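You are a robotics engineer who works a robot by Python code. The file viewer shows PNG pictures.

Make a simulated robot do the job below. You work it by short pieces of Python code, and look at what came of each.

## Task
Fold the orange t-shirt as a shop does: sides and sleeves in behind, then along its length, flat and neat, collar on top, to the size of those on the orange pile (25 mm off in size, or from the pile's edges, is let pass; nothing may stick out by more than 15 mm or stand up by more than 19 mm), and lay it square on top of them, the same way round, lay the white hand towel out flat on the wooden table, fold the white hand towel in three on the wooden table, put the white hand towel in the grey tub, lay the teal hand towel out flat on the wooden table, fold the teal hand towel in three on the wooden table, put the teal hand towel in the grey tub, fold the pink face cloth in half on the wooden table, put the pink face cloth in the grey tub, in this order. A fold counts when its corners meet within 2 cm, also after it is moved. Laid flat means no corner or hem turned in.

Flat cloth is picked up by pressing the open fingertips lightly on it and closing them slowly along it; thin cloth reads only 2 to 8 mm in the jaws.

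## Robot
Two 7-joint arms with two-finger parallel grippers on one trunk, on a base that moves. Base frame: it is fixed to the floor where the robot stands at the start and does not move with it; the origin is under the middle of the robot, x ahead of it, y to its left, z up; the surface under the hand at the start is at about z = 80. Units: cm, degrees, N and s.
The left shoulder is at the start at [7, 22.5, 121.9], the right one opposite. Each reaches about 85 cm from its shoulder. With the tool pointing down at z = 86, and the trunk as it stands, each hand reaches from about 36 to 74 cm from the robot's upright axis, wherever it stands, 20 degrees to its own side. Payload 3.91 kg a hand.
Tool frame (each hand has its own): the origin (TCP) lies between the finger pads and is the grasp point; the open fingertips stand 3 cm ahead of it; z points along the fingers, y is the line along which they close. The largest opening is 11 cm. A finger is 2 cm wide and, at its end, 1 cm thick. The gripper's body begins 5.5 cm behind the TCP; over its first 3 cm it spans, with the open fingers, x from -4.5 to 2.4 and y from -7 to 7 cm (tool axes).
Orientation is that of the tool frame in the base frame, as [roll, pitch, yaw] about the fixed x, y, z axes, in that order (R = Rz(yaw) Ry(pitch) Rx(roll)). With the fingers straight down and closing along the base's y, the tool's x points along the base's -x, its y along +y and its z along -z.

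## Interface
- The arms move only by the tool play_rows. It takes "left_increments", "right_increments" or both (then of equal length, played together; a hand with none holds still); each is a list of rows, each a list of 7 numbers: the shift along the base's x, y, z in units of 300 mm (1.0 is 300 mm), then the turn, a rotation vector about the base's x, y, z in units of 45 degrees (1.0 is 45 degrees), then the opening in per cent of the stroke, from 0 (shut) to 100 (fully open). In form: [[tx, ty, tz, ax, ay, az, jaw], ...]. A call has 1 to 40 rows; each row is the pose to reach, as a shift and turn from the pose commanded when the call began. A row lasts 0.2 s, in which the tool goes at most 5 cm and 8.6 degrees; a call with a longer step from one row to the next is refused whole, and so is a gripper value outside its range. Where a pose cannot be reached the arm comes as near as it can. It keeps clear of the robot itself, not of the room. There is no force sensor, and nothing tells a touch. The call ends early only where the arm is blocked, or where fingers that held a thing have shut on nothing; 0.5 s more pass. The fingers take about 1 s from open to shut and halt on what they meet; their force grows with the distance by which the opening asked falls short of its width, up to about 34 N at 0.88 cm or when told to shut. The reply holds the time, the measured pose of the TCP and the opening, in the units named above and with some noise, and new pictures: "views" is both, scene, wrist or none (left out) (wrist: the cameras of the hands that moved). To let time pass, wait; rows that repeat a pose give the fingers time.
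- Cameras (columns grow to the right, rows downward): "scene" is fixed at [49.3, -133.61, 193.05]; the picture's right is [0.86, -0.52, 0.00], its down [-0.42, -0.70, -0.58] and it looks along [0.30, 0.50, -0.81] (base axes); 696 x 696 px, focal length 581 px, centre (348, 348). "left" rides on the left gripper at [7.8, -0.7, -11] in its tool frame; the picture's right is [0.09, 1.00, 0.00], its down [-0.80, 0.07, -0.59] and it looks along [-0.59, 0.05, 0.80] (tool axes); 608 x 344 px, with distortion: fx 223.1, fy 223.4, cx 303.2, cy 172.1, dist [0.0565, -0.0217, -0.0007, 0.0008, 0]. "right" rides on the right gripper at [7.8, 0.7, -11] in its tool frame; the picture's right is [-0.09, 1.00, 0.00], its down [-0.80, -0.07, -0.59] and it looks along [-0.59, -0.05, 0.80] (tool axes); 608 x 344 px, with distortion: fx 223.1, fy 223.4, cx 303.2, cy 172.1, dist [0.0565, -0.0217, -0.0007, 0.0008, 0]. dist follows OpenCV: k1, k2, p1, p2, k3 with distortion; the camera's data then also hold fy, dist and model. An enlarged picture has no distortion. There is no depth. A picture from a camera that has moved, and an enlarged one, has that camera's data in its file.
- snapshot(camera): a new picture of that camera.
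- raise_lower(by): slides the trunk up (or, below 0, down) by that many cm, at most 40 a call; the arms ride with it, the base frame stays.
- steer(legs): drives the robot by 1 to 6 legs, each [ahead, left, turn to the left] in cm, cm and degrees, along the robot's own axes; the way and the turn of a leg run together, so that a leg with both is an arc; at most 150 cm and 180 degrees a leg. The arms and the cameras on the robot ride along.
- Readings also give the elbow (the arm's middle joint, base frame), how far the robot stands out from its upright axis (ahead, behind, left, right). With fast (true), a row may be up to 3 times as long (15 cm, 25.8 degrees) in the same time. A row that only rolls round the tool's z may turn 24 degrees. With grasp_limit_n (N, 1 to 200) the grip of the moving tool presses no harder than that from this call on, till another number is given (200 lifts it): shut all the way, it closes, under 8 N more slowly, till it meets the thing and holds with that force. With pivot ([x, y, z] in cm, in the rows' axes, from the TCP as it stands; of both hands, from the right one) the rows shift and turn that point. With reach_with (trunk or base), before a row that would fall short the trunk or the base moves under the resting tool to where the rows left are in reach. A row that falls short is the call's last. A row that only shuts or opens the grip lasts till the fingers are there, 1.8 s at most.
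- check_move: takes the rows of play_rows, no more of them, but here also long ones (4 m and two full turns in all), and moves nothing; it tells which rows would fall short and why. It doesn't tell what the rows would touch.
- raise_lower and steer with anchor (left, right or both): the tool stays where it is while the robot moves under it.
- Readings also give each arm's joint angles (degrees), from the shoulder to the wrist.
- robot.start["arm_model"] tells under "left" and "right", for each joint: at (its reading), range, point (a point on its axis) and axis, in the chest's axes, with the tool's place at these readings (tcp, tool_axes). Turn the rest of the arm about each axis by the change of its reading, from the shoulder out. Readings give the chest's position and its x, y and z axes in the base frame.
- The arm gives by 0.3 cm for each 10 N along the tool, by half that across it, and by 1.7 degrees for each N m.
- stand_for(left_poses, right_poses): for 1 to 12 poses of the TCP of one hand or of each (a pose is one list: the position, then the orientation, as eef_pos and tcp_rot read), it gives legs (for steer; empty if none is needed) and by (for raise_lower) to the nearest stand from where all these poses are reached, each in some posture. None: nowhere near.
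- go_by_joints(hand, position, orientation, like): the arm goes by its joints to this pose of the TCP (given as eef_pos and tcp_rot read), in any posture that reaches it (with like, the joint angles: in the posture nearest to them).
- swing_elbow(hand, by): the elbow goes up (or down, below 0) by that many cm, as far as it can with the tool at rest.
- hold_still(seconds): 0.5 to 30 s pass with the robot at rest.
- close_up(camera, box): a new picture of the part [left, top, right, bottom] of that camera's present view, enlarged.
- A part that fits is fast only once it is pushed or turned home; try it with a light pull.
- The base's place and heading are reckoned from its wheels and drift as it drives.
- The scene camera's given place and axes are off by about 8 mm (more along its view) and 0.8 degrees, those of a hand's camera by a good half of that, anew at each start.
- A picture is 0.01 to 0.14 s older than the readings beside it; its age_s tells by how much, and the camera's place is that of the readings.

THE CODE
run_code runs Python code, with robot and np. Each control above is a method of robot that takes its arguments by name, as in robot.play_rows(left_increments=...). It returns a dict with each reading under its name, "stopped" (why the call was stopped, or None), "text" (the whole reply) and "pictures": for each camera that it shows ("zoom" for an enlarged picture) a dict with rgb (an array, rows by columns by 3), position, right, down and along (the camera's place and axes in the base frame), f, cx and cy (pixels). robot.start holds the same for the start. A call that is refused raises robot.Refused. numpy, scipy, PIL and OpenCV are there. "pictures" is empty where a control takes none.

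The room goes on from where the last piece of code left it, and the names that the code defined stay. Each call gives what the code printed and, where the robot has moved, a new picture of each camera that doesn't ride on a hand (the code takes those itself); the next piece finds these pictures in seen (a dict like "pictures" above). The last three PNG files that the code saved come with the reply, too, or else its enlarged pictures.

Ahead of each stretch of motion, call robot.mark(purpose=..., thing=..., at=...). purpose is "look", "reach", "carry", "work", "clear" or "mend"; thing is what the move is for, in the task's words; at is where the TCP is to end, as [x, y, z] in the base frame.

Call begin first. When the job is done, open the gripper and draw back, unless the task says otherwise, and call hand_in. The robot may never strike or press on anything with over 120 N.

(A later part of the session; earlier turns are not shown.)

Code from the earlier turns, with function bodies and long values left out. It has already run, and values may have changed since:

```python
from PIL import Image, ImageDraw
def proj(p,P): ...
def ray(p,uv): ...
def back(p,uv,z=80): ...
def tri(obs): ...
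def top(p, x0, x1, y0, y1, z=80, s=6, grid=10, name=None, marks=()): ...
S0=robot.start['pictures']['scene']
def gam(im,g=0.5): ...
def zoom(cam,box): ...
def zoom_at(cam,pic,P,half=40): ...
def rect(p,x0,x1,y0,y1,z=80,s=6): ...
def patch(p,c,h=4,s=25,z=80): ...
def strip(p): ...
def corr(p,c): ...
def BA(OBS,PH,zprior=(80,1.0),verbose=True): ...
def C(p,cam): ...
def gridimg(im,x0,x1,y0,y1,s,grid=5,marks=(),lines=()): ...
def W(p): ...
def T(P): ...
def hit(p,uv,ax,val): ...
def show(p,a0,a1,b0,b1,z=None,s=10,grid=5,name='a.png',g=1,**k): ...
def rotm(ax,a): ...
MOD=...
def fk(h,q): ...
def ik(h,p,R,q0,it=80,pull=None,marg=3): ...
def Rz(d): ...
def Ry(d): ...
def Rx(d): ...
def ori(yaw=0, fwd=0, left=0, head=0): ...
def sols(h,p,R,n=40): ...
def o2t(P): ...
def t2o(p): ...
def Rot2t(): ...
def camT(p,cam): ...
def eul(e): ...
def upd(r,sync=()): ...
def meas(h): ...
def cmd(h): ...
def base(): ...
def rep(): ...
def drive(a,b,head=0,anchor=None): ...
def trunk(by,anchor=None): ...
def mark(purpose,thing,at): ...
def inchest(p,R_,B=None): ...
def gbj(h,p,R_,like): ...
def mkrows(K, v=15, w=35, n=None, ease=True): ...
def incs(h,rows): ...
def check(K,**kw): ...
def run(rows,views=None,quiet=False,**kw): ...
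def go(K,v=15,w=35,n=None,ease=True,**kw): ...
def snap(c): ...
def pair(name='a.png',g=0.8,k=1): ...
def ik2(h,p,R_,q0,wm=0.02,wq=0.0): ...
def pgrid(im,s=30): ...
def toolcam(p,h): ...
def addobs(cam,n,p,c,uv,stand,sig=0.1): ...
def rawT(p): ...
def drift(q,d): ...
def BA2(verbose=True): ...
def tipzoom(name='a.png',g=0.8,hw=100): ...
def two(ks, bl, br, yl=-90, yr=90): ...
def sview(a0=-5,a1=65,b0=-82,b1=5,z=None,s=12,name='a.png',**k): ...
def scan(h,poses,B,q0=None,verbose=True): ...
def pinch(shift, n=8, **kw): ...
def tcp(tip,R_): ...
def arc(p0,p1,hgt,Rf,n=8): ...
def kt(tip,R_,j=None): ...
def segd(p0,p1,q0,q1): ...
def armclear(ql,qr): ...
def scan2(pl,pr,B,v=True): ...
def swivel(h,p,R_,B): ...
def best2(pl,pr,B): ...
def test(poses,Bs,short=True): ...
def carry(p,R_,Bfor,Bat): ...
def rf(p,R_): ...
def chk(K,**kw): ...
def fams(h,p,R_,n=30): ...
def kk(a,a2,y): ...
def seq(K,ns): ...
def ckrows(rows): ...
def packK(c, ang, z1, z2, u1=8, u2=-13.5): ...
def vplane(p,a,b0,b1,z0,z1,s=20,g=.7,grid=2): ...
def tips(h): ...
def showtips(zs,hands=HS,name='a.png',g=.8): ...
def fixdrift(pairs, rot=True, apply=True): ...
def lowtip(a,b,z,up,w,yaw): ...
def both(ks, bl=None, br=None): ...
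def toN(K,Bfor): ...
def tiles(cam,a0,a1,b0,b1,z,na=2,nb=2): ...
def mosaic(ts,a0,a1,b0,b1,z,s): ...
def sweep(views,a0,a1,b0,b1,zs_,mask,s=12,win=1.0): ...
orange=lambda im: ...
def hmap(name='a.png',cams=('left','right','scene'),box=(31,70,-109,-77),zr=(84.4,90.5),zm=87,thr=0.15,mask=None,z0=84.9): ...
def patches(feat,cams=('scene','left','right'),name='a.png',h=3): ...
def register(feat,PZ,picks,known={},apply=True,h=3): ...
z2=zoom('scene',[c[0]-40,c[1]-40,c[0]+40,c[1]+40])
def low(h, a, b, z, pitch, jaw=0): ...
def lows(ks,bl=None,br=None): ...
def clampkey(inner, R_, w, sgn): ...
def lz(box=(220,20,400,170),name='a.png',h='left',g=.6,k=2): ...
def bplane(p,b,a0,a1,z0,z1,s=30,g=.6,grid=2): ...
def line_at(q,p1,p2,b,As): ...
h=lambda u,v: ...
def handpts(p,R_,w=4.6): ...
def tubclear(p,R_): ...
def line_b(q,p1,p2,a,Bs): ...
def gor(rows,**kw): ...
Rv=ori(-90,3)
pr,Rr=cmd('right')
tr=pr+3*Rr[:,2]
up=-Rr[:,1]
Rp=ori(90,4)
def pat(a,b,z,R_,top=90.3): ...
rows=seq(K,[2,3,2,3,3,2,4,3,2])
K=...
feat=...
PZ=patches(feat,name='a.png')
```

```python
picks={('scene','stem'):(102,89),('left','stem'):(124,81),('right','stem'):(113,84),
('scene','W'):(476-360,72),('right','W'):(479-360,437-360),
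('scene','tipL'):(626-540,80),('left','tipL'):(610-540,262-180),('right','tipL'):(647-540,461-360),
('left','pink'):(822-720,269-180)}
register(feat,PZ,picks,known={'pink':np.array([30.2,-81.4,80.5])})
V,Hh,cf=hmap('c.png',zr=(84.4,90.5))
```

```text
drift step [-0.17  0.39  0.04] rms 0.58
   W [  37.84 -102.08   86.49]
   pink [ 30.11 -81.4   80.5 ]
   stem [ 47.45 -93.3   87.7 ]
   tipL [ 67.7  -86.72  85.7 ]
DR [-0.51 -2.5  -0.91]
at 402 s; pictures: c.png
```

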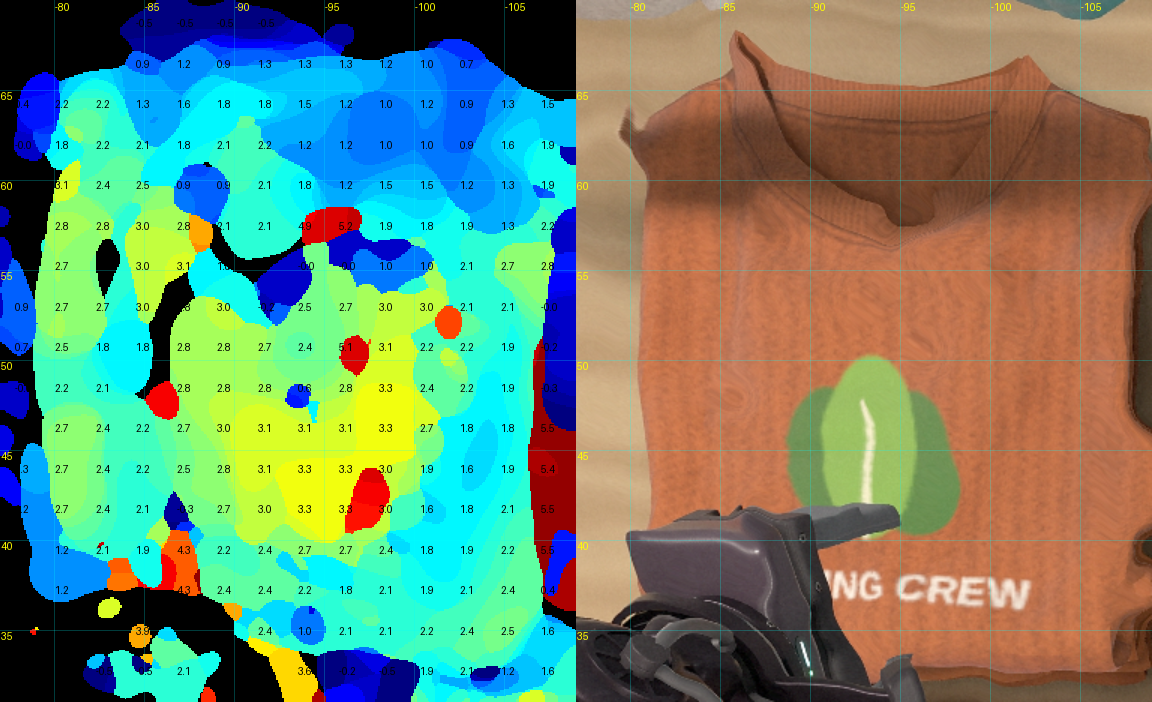

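```python
feat={'shR':(63.5,-108,86.3),'nearR':(33.5,-107,86),'tipR':(66.5,-102.3,86),'shL':(64,-80.5,86.5),'nearL':(33.5,-80.5,85.5),'midR':(48,-107.5,86)}
PZ=patches(feat,name='a.png')
q=camT(S0,'scene');c=proj(q,[[58,-104,86]])[0]
z2b=zoom('scene',[c[0]-40,c[1]-40,c[0]+40,c[1]+40])
Image.fromarray(np.hstack([gam(z2['rgb'],.6),gam(z2b['rgb'],.6)])).save('b.png')
```

```text
at 402 s; pictures: a.png, b.png
```

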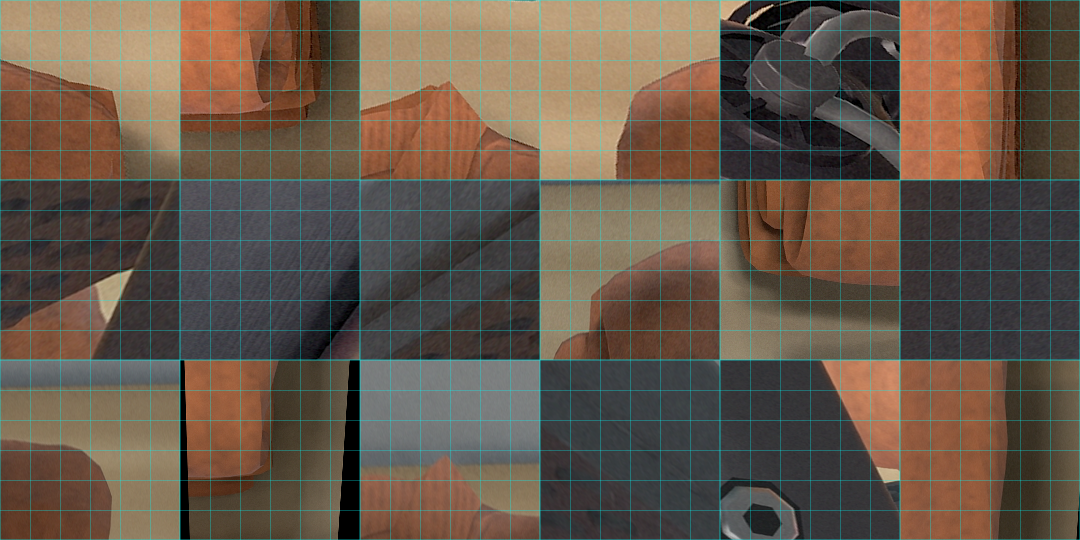

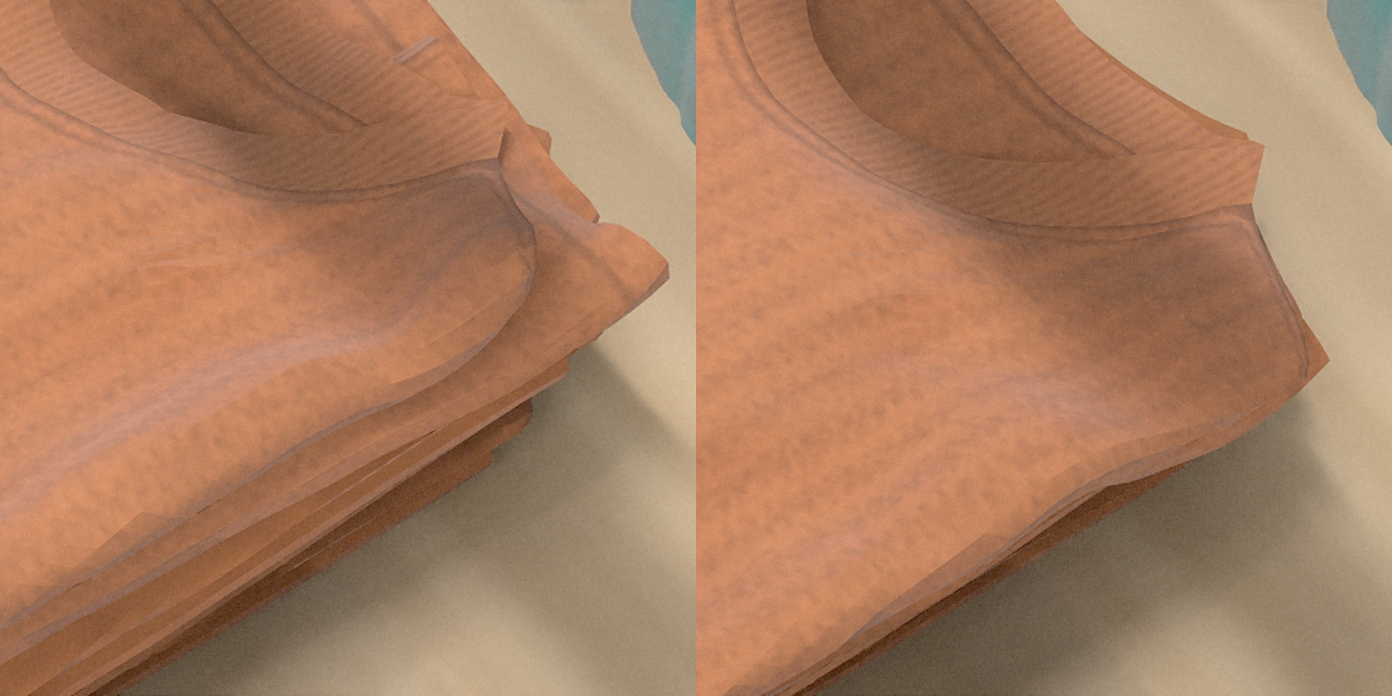

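```python
RfL=ori(-90,68,0,-6)
mark('mend','orange t-shirt',(28.5,-83.5,88.5))
K={'left':[kt((33.5,-81.5,94),ori(-90,52,0,-3),48),clampkey((30.3,-83.8,85.6),RfL,4.4,1)]}
gor(mkrows(K,v=15,w=36))
ql=lz((190,30,430,166),h='left',k=2,g=.6,name='b.png')
```

```text
9 every row is in reach
t 403.9 stopped None base [-11.8 -93.8  -0.1 136.4]
  left [ 28.31 -83.52  88.78] err [-0.04  0.08  0.02] 0.3 z [ 0.92 -0.1  -0.37] x [ 0.11  0.99 -0.  ] w 4.45 q [ 16  36 -96  96  70 -28 -53] el [  2. -55. 112.]
  right [  31.33 -102.62  103.68] err [-0.02 -0.02  0.08] 0.3 z [ 0.5   0.   -0.86] x [ 0. -1. -0.] w 6.66 q [  2  24 -37 126   0 -90 -47] el [  -2. -127.  108.]
at 404 s; pictures: scene, b.png
```

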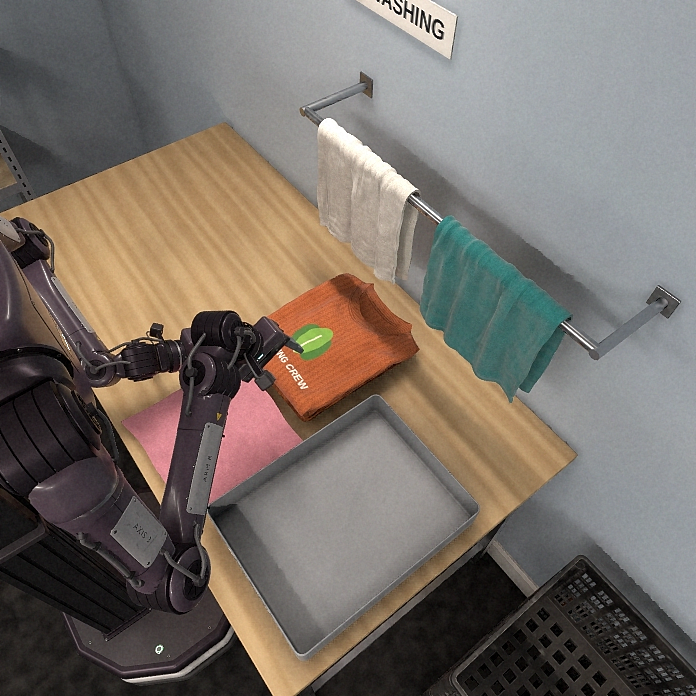

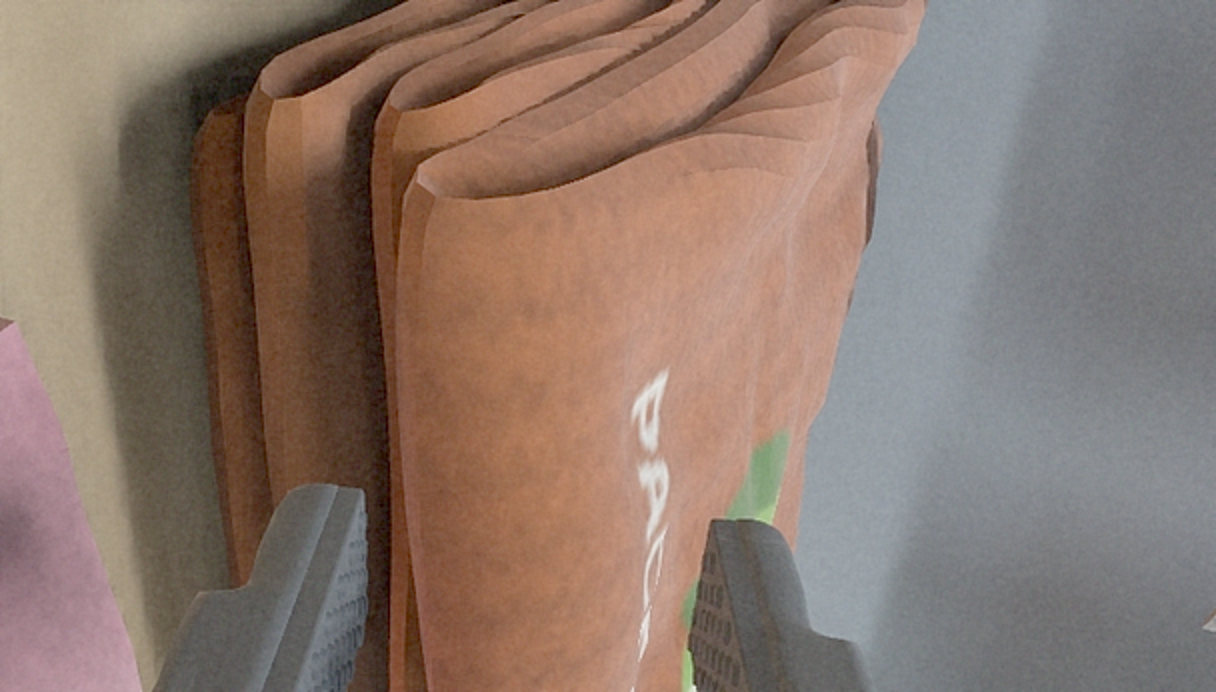

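```python
print('L pack',line_at(ql,h(396,300),h(412,560),-84,[32,33,34,35]))
print('L pile',line_at(ql,h(380,300),h(390,560),-84,[32,33,34,35]))
print('L corner',[hit(ql,h(420,178),1,b).round(1) for b in(-80,-80.5,-81)])
print('L pile corner',[hit(ql,h(388,103),1,b).round(1) for b in(-79,-79.5,-80)])
print('L pile2 corner',[hit(ql,h(260,85),1,b).round(1) for b in(-78.5,-79,-79.5)])
# the same corners from the earlier look from above
ql0=camT(PZ['left','nearL'],'left');P=np.array(feat['nearL'])
def pk(c,n,uv): 
    q=camT(PZ[c,n],c);P=np.array(feat[n],float)+[(90-uv[1])/30,(90-uv[0])/30,0];return q,proj(q,P)
for nm,uv0,uv in(('pack',(792-720,265-180),(420,178)),('pile top',(770-720,226-180),(388,103)),('pile 2',(752-720,258-180),(260,85))):
    print(nm,tri([pk('left','nearL',uv0),(ql,h(*uv))]))
```

```text
L pack [(32, 85.28), (33, 84.7), (34, 84.13), (35, 83.55)]
L pile [(32, 84.93), (33, 84.35), (34, 83.78), (35, 83.2)]
L corner [array([ 33.8, -80. ,  84.7]), array([ 35.2, -80.5,  83.9]), array([ 36.7, -81. ,  83.1])]
L pile corner [array([ 33.3, -79. ,  84.5]), array([ 35. , -79.5,  83.5]), array([ 36.8, -80. ,  82.5])]
L pile2 corner [array([ 31.3, -78.5,  84. ]), array([ 33.1, -79. ,  82.8]), array([ 34.8, -79.5,  81.6])]
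pack (array([ 33.75453861, -80.07424888,  84.7106104 ]), [0.07, 0.07])
pile top (array([ 35.27302133, -79.67182445,  83.41752669]), [0.1, 0.1])
pile 2 (array([ 34.27632925, -79.44006496,  81.93773336]), [0.09, 0.09])
at 404 s; pictures: none, as the robot has not moved
```

```python
RfL=ori(-90,70,0,-4)
mark('mend','orange t-shirt',(33.5,-83.3,87))
K={'left':[clampkey((32.4,-83.6,84.1),RfL,4.4,1),clampkey((34.4,-83.6,84.0),RfL,4.4,1),clampkey((34.9,-83.6,85.0),RfL,4.4,1),clampkey((36.0,-83.6,85.3),RfL,4.4,1)]}
gor(seq(K,[2,2,2,1]),quiet=True)
ql=lz((190,60,430,196),h='left',k=2,g=.6,name='b.png')
```

```text
7 every row is in reach
at 406 s; pictures: scene, b.png
```

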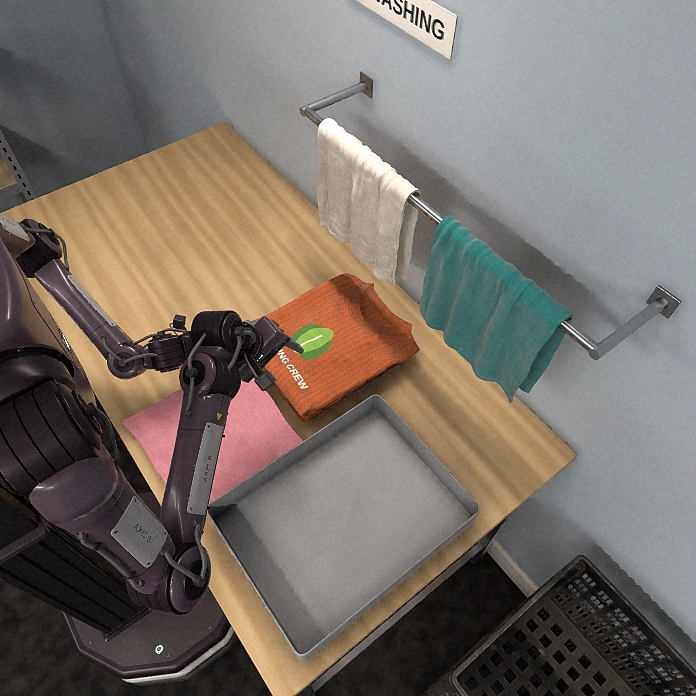

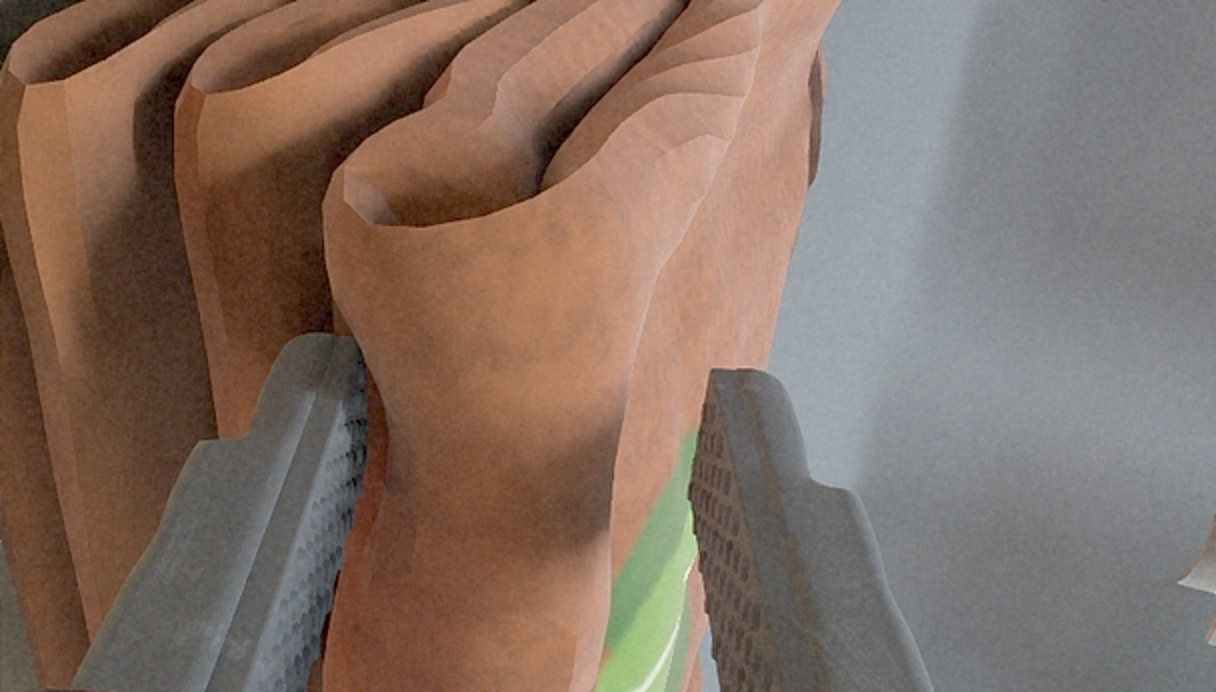

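```python
pl,Rl=cmd('left')
pinch({'left':-Rl[:,1]*1.7+[0.2,0,0]},n=5)
pl,Rl=cmd('left');tl=pl+3*Rl[:,2];print(tl)
go({'left':[kt(tl+[-1.4,0.2,0.1],Rz(2.5)@Rl)]},n=4)
ql=lz((190,30,430,166),h='left',k=2,g=.6,name='b.png')
sview(26,72,-112,-74,z=87,s=18,name='a.png',g=0.8)
```

```text
t 407.5 stopped None base [-11.8 -93.8  -0.1 136.4]
  left [ 33.51 -83.37  86.76] err [-0.05  0.04 -0.04] 0.4 z [ 0.94 -0.07 -0.34] x [ 0.07  1.   -0.01] w 0.71 q [ 18  31 -92  85  64 -27 -47] el [  3. -57. 111.]
  right [  31.34 -102.64  103.67] err [-0.02 -0.04  0.07] 0.3 z [ 0.5   0.   -0.86] x [ 0. -1. -0.] w 6.66 q [  2  24 -37 126   0 -90 -47] el [  -2. -127.  108.]
[ 36.3705935  -83.61192906  85.76984631]
t 408.7 stopped None base [-11.8 -93.8  -0.1 136.3]
  left [ 32.12 -83.31  86.93] err [-0.03  0.03  0.03] 0.1 z [ 0.94 -0.03 -0.34] x [ 0.03  1.   -0.  ] w 0.71 q [ 17  30 -93  86  68 -29 -49] el [  3. -58. 110.]
  right [  31.35 -102.66  103.68] err [-0.01 -0.06  0.08] 0.3 z [ 0.5   0.   -0.86] x [ 0. -1. -0.] w 6.66 q [  2  24 -37 127   0 -90 -47] el [  -2. -127.  108.]
at 409 s; pictures: scene, b.png, a.png
```

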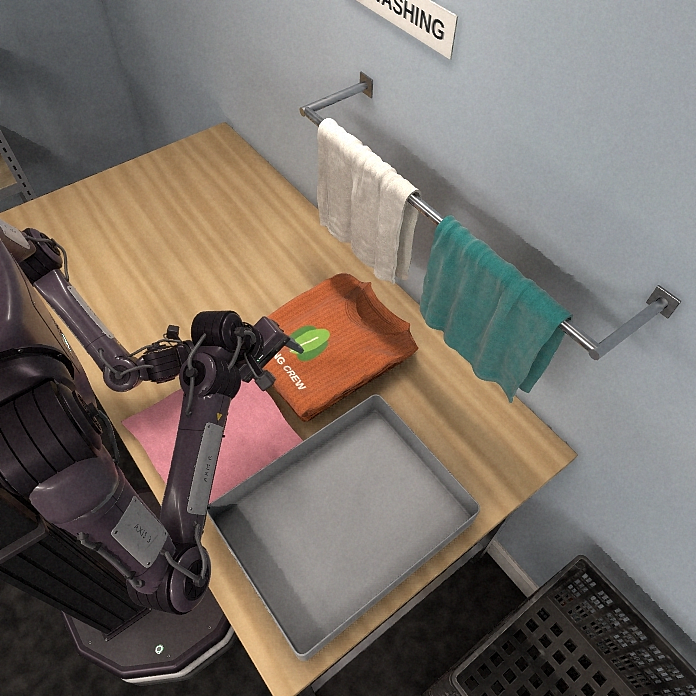

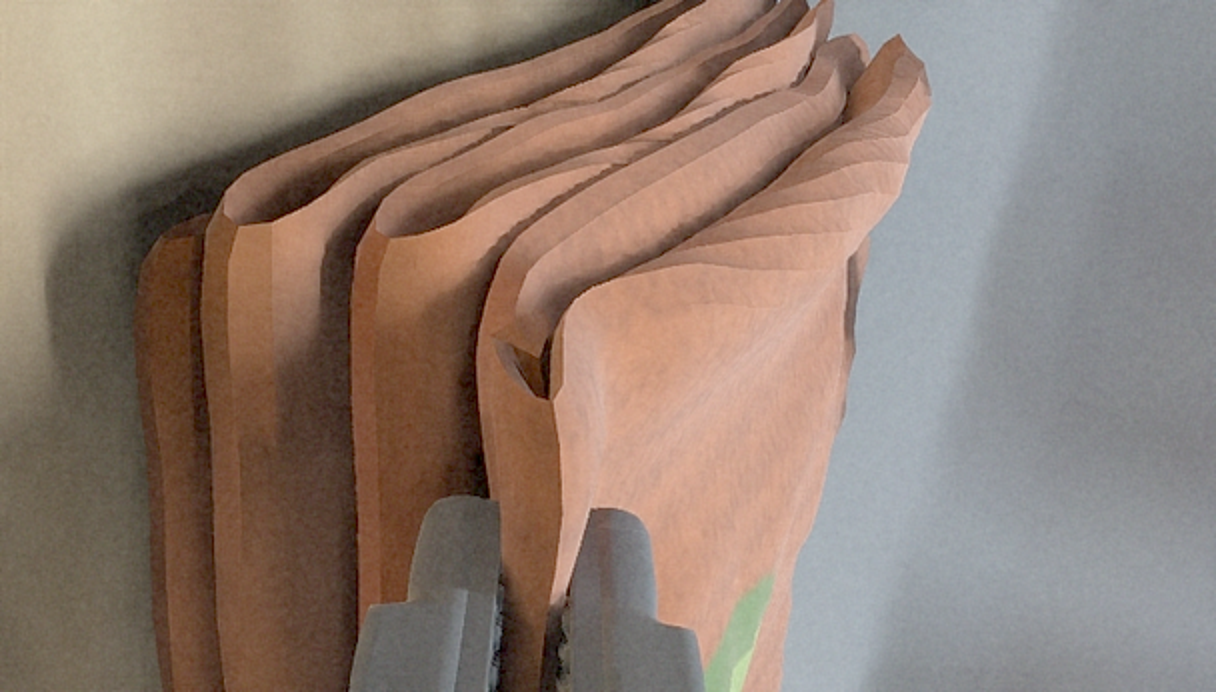

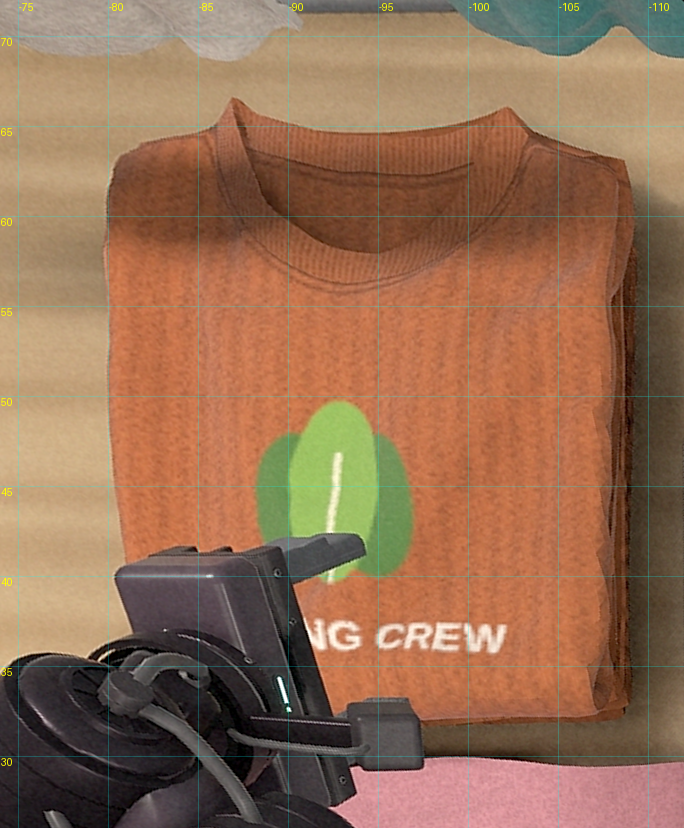

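```python
pl,Rl=cmd('left');tl=pl+3*Rl[:,2]
t1=tl+[-0.5,0.6,0];R1=Rz(1)@Rl;yy=R1[:,1]
K={'left':[kt(t1,R1,0),kt(t1+[0,0,-0.6],R1,0),kt(t1+[0,0,-0.6]+yy*0.8,R1,26),kt(t1+[-3.4,0,-0.3]+yy*0.8,R1,30)]}
gor(seq(K,[3,1,3,3]),quiet=True)
mark('clear','orange t-shirt',(36,-79,103))
K={'left':[kt((32,-81.5,93),ori(-90,55),45),kt((38,-79,101),ori(-90,30),58)]}
gor(mkrows(K,v=16,w=36))
sview(26,72,-112,-74,z=87,s=18,name='a.png',g=0.8);pair('b.png',k=1.7,g=.7)
V,Hh,cf=hmap('c.png',zr=(84.4,90.5))
```

```text
10 every row is in reach
8 every row is in reach
t 417.1 stopped None base [-11.8 -93.8  -0.  136.4]
  left [ 36.44 -78.9  103.54] err [-0.06  0.1  -0.06] 0.2 z [ 0.5  -0.   -0.87] x [0. 1. 0.] w 6.29 q [ -2  10 -14 121 -17 -87 -56] el [ -4. -66. 107.]
  right [  31.33 -102.61  103.66] err [-0.02 -0.01  0.06] 0.3 z [ 0.5   0.   -0.86] x [ 0. -1. -0.] w 6.66 q [  2  24 -37 127   0 -90 -47] el [  -2. -127.  109.]
at 417 s; pictures: scene, a.png, b.png, c.png
```

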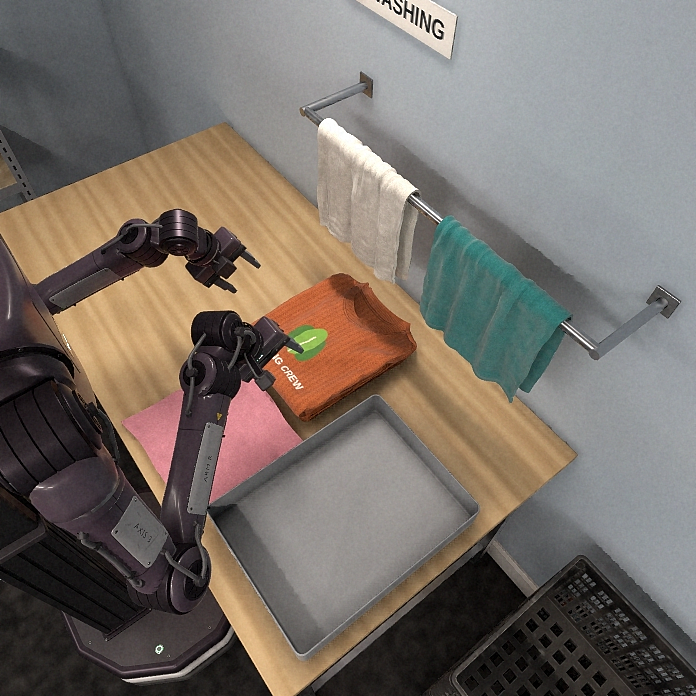

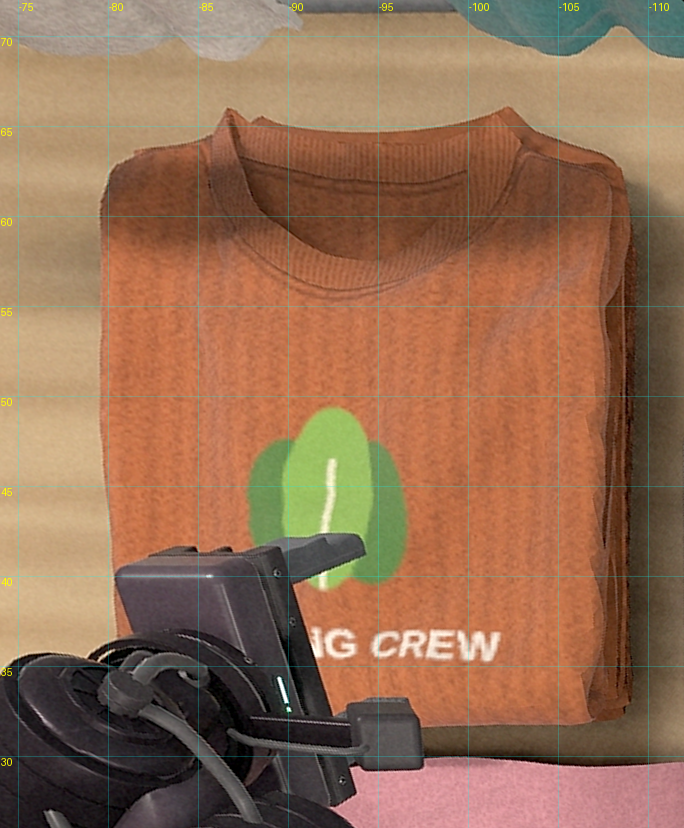

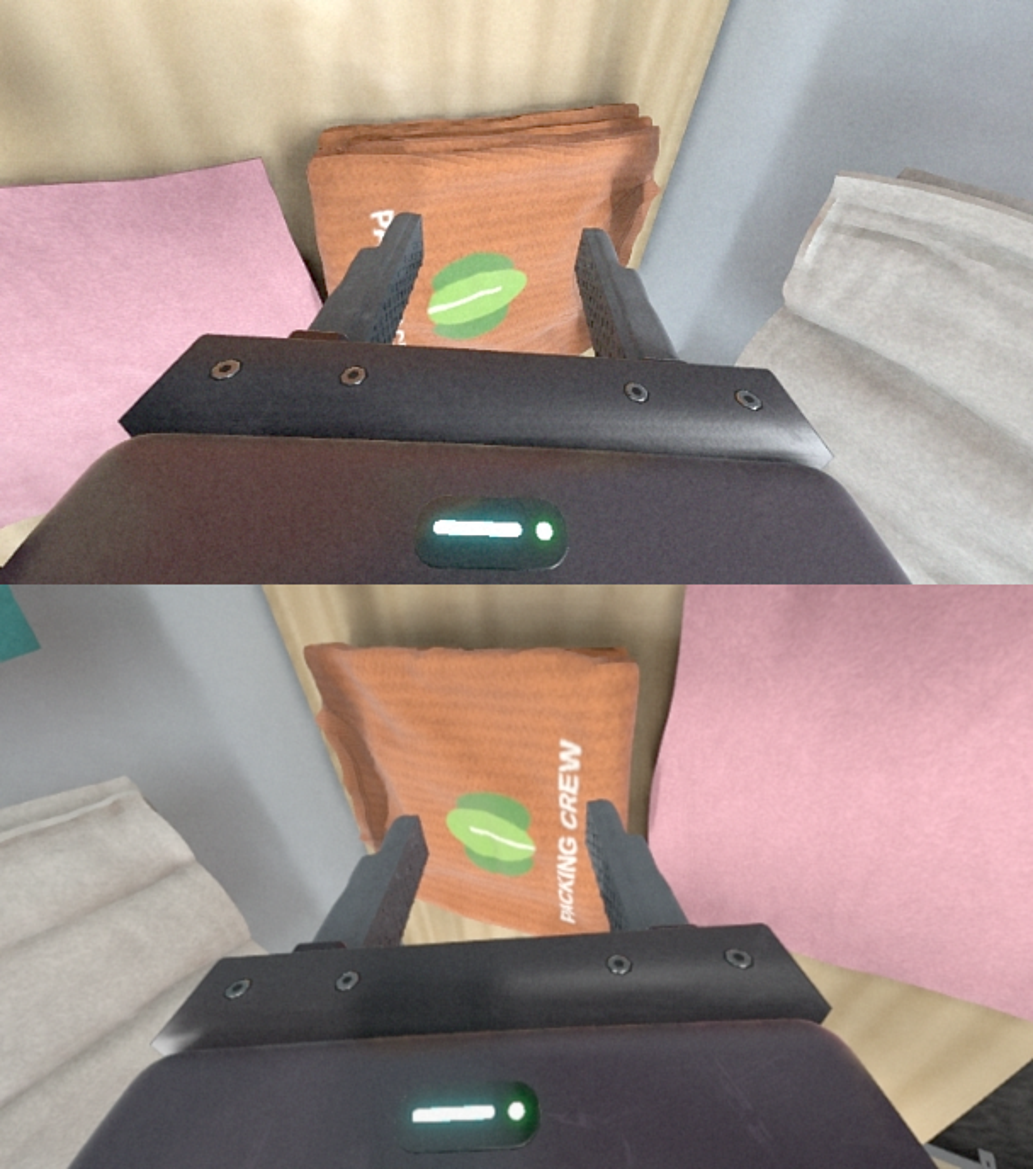

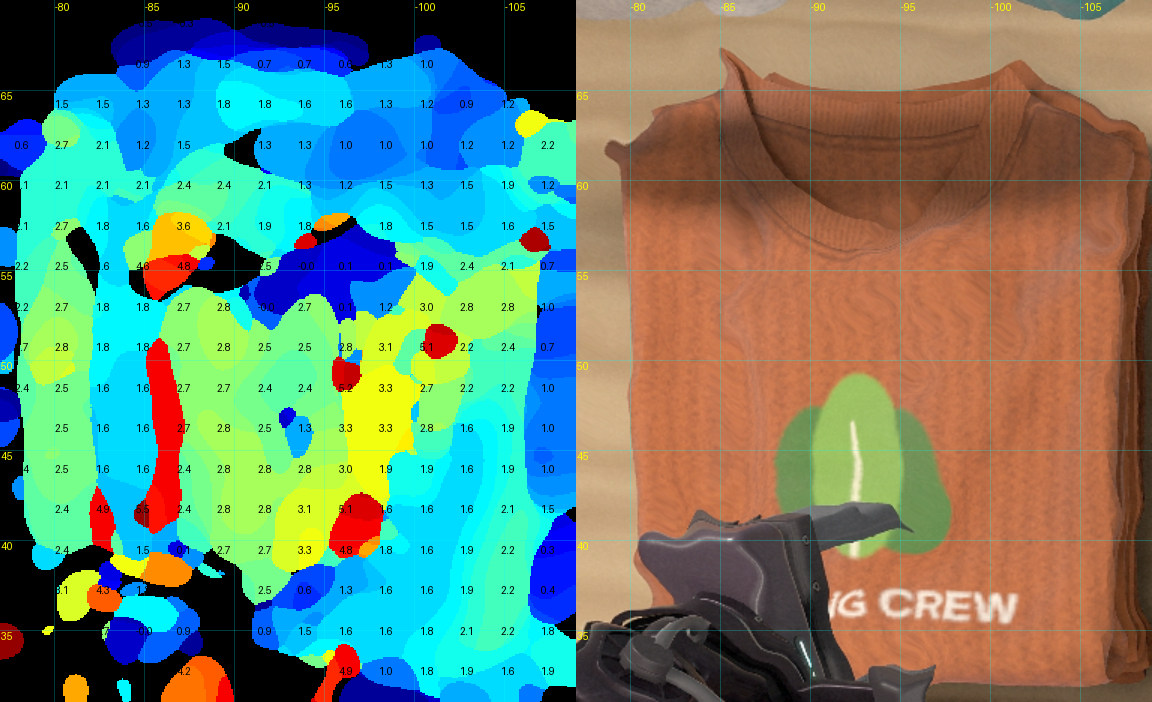

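```python
zs=zoom('scene',[295,100,445,300]);qs=camT(zs,'scene');Image.fromarray(gam(zs['rgb'],1.1)).resize((int(zs['rgb'].shape[1]*1.6),int(zs['rgb'].shape[0]*1.6)),Image.BICUBIC).save('a.png');print(zs['rgb'].shape)
ql=lz((400,70,608,290),h='left',k=2,g=1.2,name='b.png');qr=lz((0,90,190,290),h='right',k=2,g=1.2,name='c.png')
print(ql['rgb'].shape,qr['rgb'].shape,ql['position'],qr['position'])
```

```text
(696, 696, 3)
(346, 608, 3) (346, 608, 3) [ 30.91579438 -71.39323369 112.72935356] [  24.99372213 -110.30013418  112.43353236]
at 417 s; pictures: a.png, b.png, c.png
```

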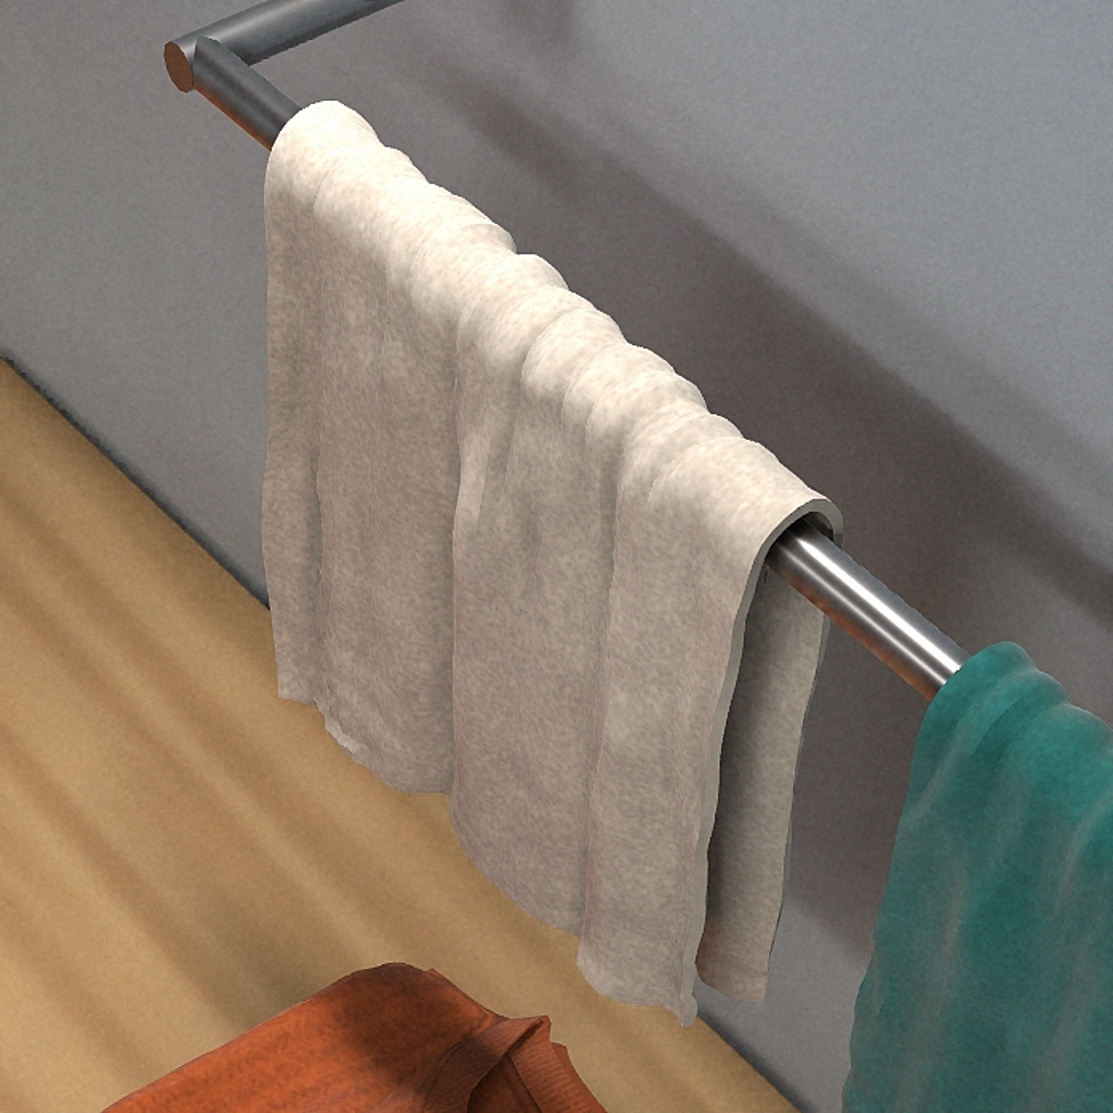

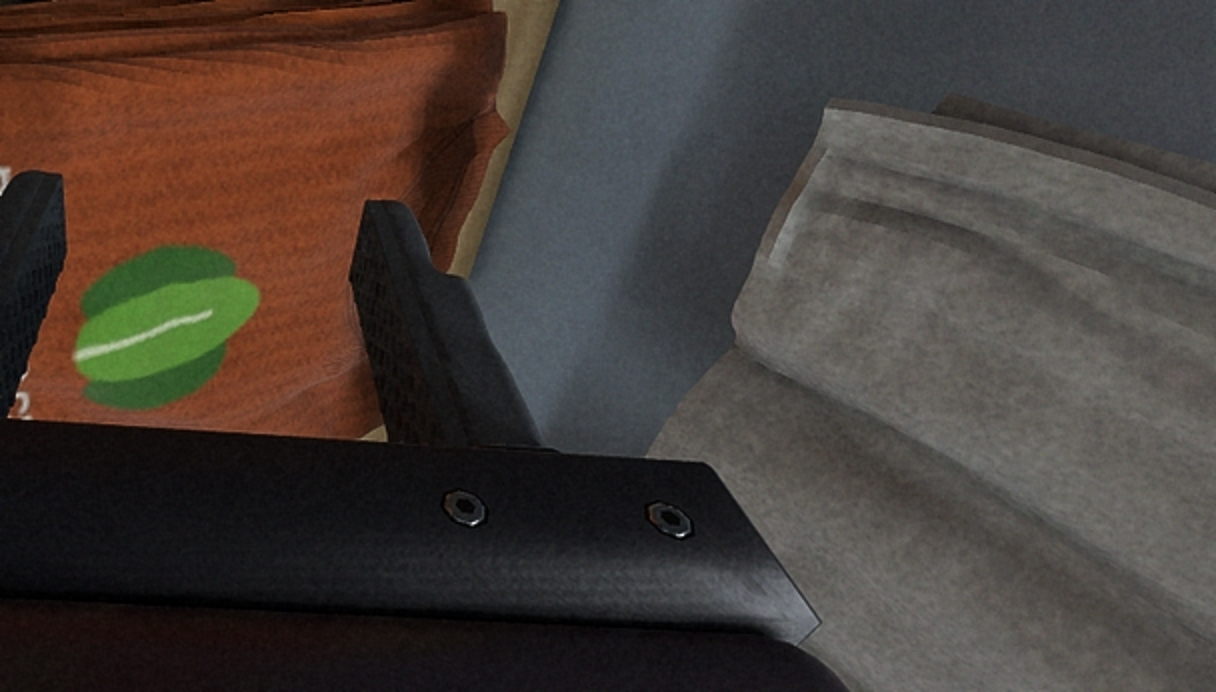

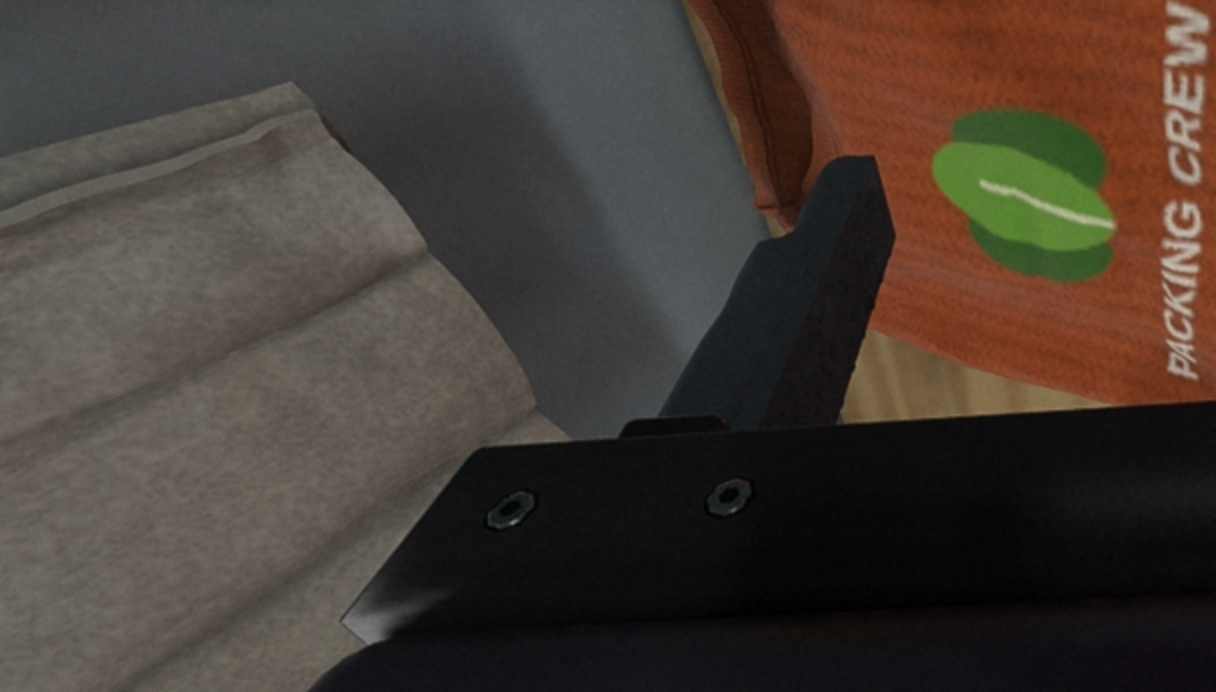

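```python
s6=lambda u,v:(u/1.6,v/1.6)
print('FL',tri([(qs,s6(281,697)),(ql,h(826,108))]))
print('FR',tri([(qs,s6(688,1026)),(qr,h(317,112))]))
print('BR',tri([(qs,s6(764,1000)),(qr,h(291,82))]))
print('BL',[hit(ql,h(945,97),0,a).round(1) for a in(61,63,65)])
print('wave1',tri([(qs,s6(452,812)),(ql,h(733,325))]),tri([(qs,s6(452,812)),(qr,h(535,405))]))
print('wave2',tri([(qs,s6(580,965)),(qr,h(427,248))]))
for uv in((697,940),(705,850),(716,750),(735,640),(770,545),(820,500)): print('R edge',uv,hit(qs,s6(*uv),1,-102.6).round(1))
A=sview(0,54,-150,-106,z=90,s=16,name=None,g=.9,grid=5);B_=sview(0,54,-150,-106,z=80.3,s=16,name=None,g=.9,grid=5)
Image.fromarray(np.hstack([np.array(A),np.array(B_)])).save('a.png')
```

```text
FL (array([ 58.8690855 , -77.68012079, 102.99227453]), [0.14, 0.14])
FR (array([  60.1696844 , -101.48267847,  104.0669409 ]), [0.13, 0.13])
BR (array([  63.63689193, -101.78199247,  103.38828576]), [0.1, 0.1])
BL [array([ 61. , -76.7, 105.1]), array([ 63. , -77.1, 104.6]), array([ 65. , -77.5, 104.1])]
wave1 (array([ 60.65519632, -86.7269576 , 103.2128207 ]), [0.43, 0.43]) (array([ 59.89662044, -87.46080711, 103.77448305]), [0.15, 0.15])
wave2 (array([ 58.92547887, -96.44523555, 103.91371882]), [0.35, 0.35])
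R edge (697, 940) [  59.2 -102.6  110.1]
R edge (705, 850) [  59.2 -102.6  114.5]
R edge (716, 750) [  59.2 -102.6  119. ]
R edge (735, 640) [  59.6 -102.6  123.5]
R edge (770, 545) [  60.6 -102.6  126.8]
R edge (820, 500) [  62.5 -102.6  127.6]
at 417 s; pictures: a.png
```

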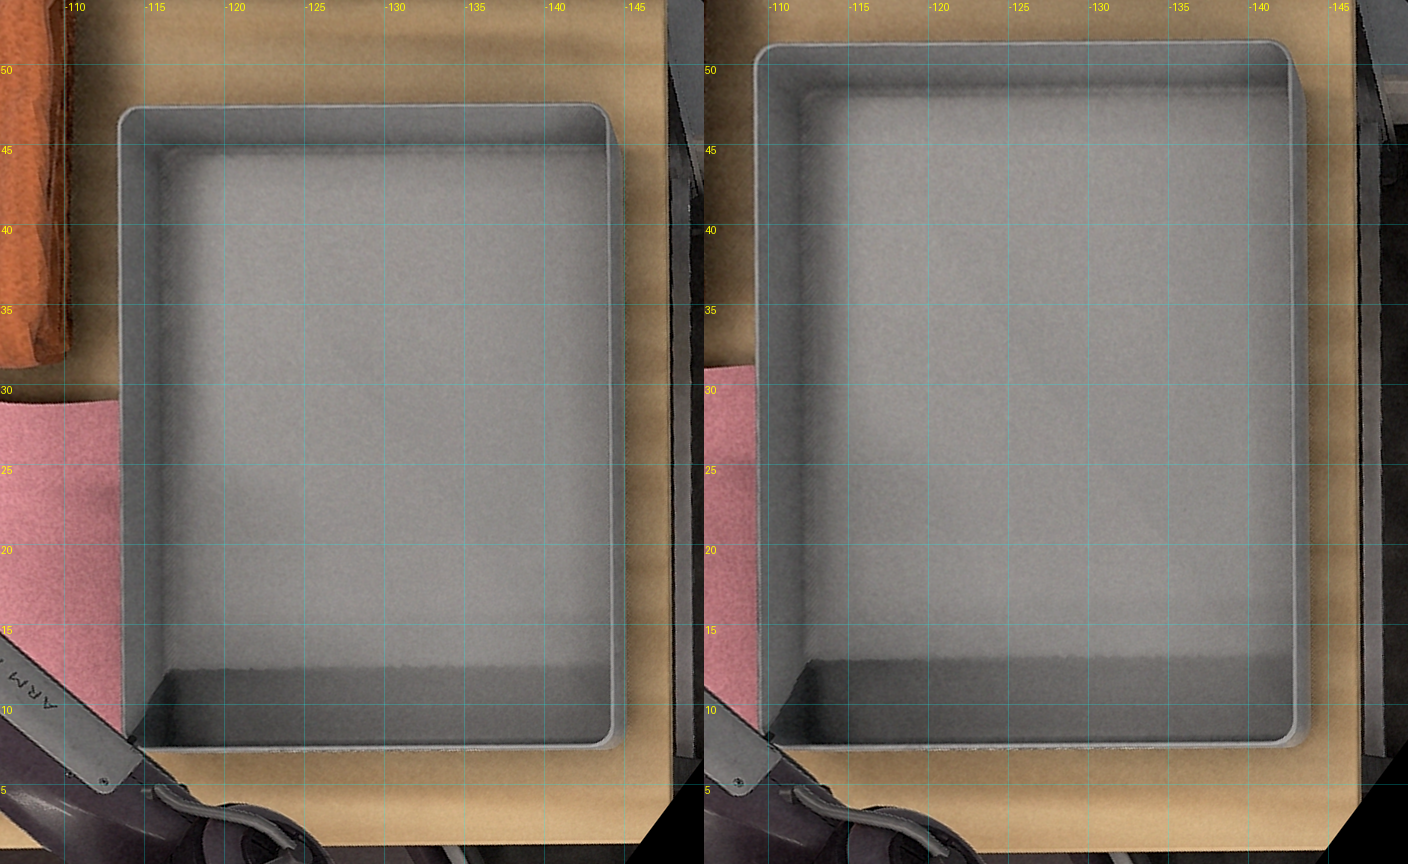

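```python
def tubclear(p,R_):
    P=handpts(p,R_);d=np.stack([np.maximum(0,np.maximum(P[:,0]-48.8,7-P[:,0])),np.maximum(0,np.maximum(P[:,1]+112,-144-P[:,1])),np.maximum(0,P[:,2]-88)],1)
    return round(float(np.linalg.norm(d,axis=1).min()),1),round(float(P[P[:,0]>58,2].max()) if (P[:,0]>58).any() else 0,1)
print(MOD['left']['rng'])
Rp=ori(90,3,0,-33)
K={'right':[kt((42,-98,95),ori(90,15,0,-15),85)]+pat(44.5,-96.3,85.6,Rp)+pat(49,-99.2,85.6,ori(90,4,0,-33))}
print(chk(K))
def side(h,az,up,roll=180):
    s=-1 if h=='left' else 1
    return ori(s*roll,90+up,0,s*az)
for B in([-11.8,-93.8,0,122],[-11.8,-93.8,0,116]):
    print(B)
    scan2([kt(p,side('left',55,15))[:2] for p in((56,-73,104.5),(61,-80.5,104.5))]+[kt((45,-79,108),side('left',55,5,150))[:2],kt((33,-79,120),side('left',55,-5,110))[:2]],
          [kt(p,side('right',62,15))[:2] for p in((57,-106,105.5),(61,-99,105.5))]+[kt((45,-101,108),side('right',58,5,150))[:2],kt((33,-101,120),side('right',55,-5,110))[:2]],B)
B=[-11.8,-93.8,0,149]
scan2([kt((a,-78,z),side('left',50,up,90))[:2] for a,z,up in((33,147,-5),(38,160,-5),(38,170,0),(50,140,-10),(62,133,-10))],[kt((a,-102,z),side('right',50,up,90))[:2] for a,z,up in((33,147,-5),(38,160,-5),(38,170,0),(50,140,-10),(62,133,-10))],B)
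```

```text
[[ -66.  170.]
 [ -23.  147.]
 [-147.  147.]
 [   2.  144.]
 [ -84.   84.]
 [-115.  115.]
 [-172.  172.]]
(13, 'every row is in reach')
[-11.8, -93.8, 0, 122]
  L [  84  -17  124   70  -11 -113   70] 0.0 2 R [  75  -21   93   57   57 -114   19] 0.0 1 clear 20.6 elz 118 114
  L [ 75 -13 128  42 -66 -96 117] 0.0 10 R [ 82 -10 117  32  68 -86  -1] 0.0 13 clear 22.5 elz 113 117
  L [ 102  -23  147   94  -54 -115  125] 7.4 0 R [  69  -23   74   54   84 -115   30] 12.1 0 clear 19.2 elz 126 113
  L [ 126  -23  147  122  -60 -115  172] 18.5 0 R [  20  -23  -12  144   80 -115  149] 2.9 0 clear 18.9 elz 137 97
[-11.8, -93.8, 0, 116]
  L [  92  -19  126   77  -20 -114   81] 0.0 1 R [  78  -23   88   61   60 -115   23] 0.7 0 clear 18.7 elz 116 110
  L [  85  -17  133   53  -67 -102  120] 0.0 6 R [ 87 -17 109  43  73 -93   2] 0.0 6 clear 22.3 elz 112 114
  L [ 109  -23  147   97  -59 -115  134] 8.5 0 R [  75  -23   67   56   84 -115   40] 13.5 0 clear 19.6 elz 124 109
  L [ 134  -23  147  123  -58 -115  172] 19.0 0 R [  29  -23  -11  144   70 -115  164] 3.0 0 clear 18.6 elz 134 93
  L [  2  40  32 140 -64   7 -13] 0.0 4 R [ 12  33  15 144 -65 -10 -12] 0.0 0 clear 30.5 elz 127 125
  L [ 41  60   6 125 -59   9   5] 0.0 19 R [ 53  50  -8 127 -61  -5   9] 0.0 17 clear 30.5 elz 139 139
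  L [ 67  62 -10 116 -57  11  12] 0.0 27 R [ 76  53 -20 119 -58  -1  16] 0.0 25 clear 31.2 elz 145 146
  L [ 39  63 -32 106 -31  12 -20] 0.0 38 R [ 46  56 -41 109 -28   1 -19] 0.0 35 clear 29.6 elz 139 138
  L [ 56  44 -50  71 -30  21 -34] 0.0 54 R [ 58  39 -54  74 -25  14 -31] 0.0 59 clear 29.6 elz 138 137
at 417 s; pictures: scene
```

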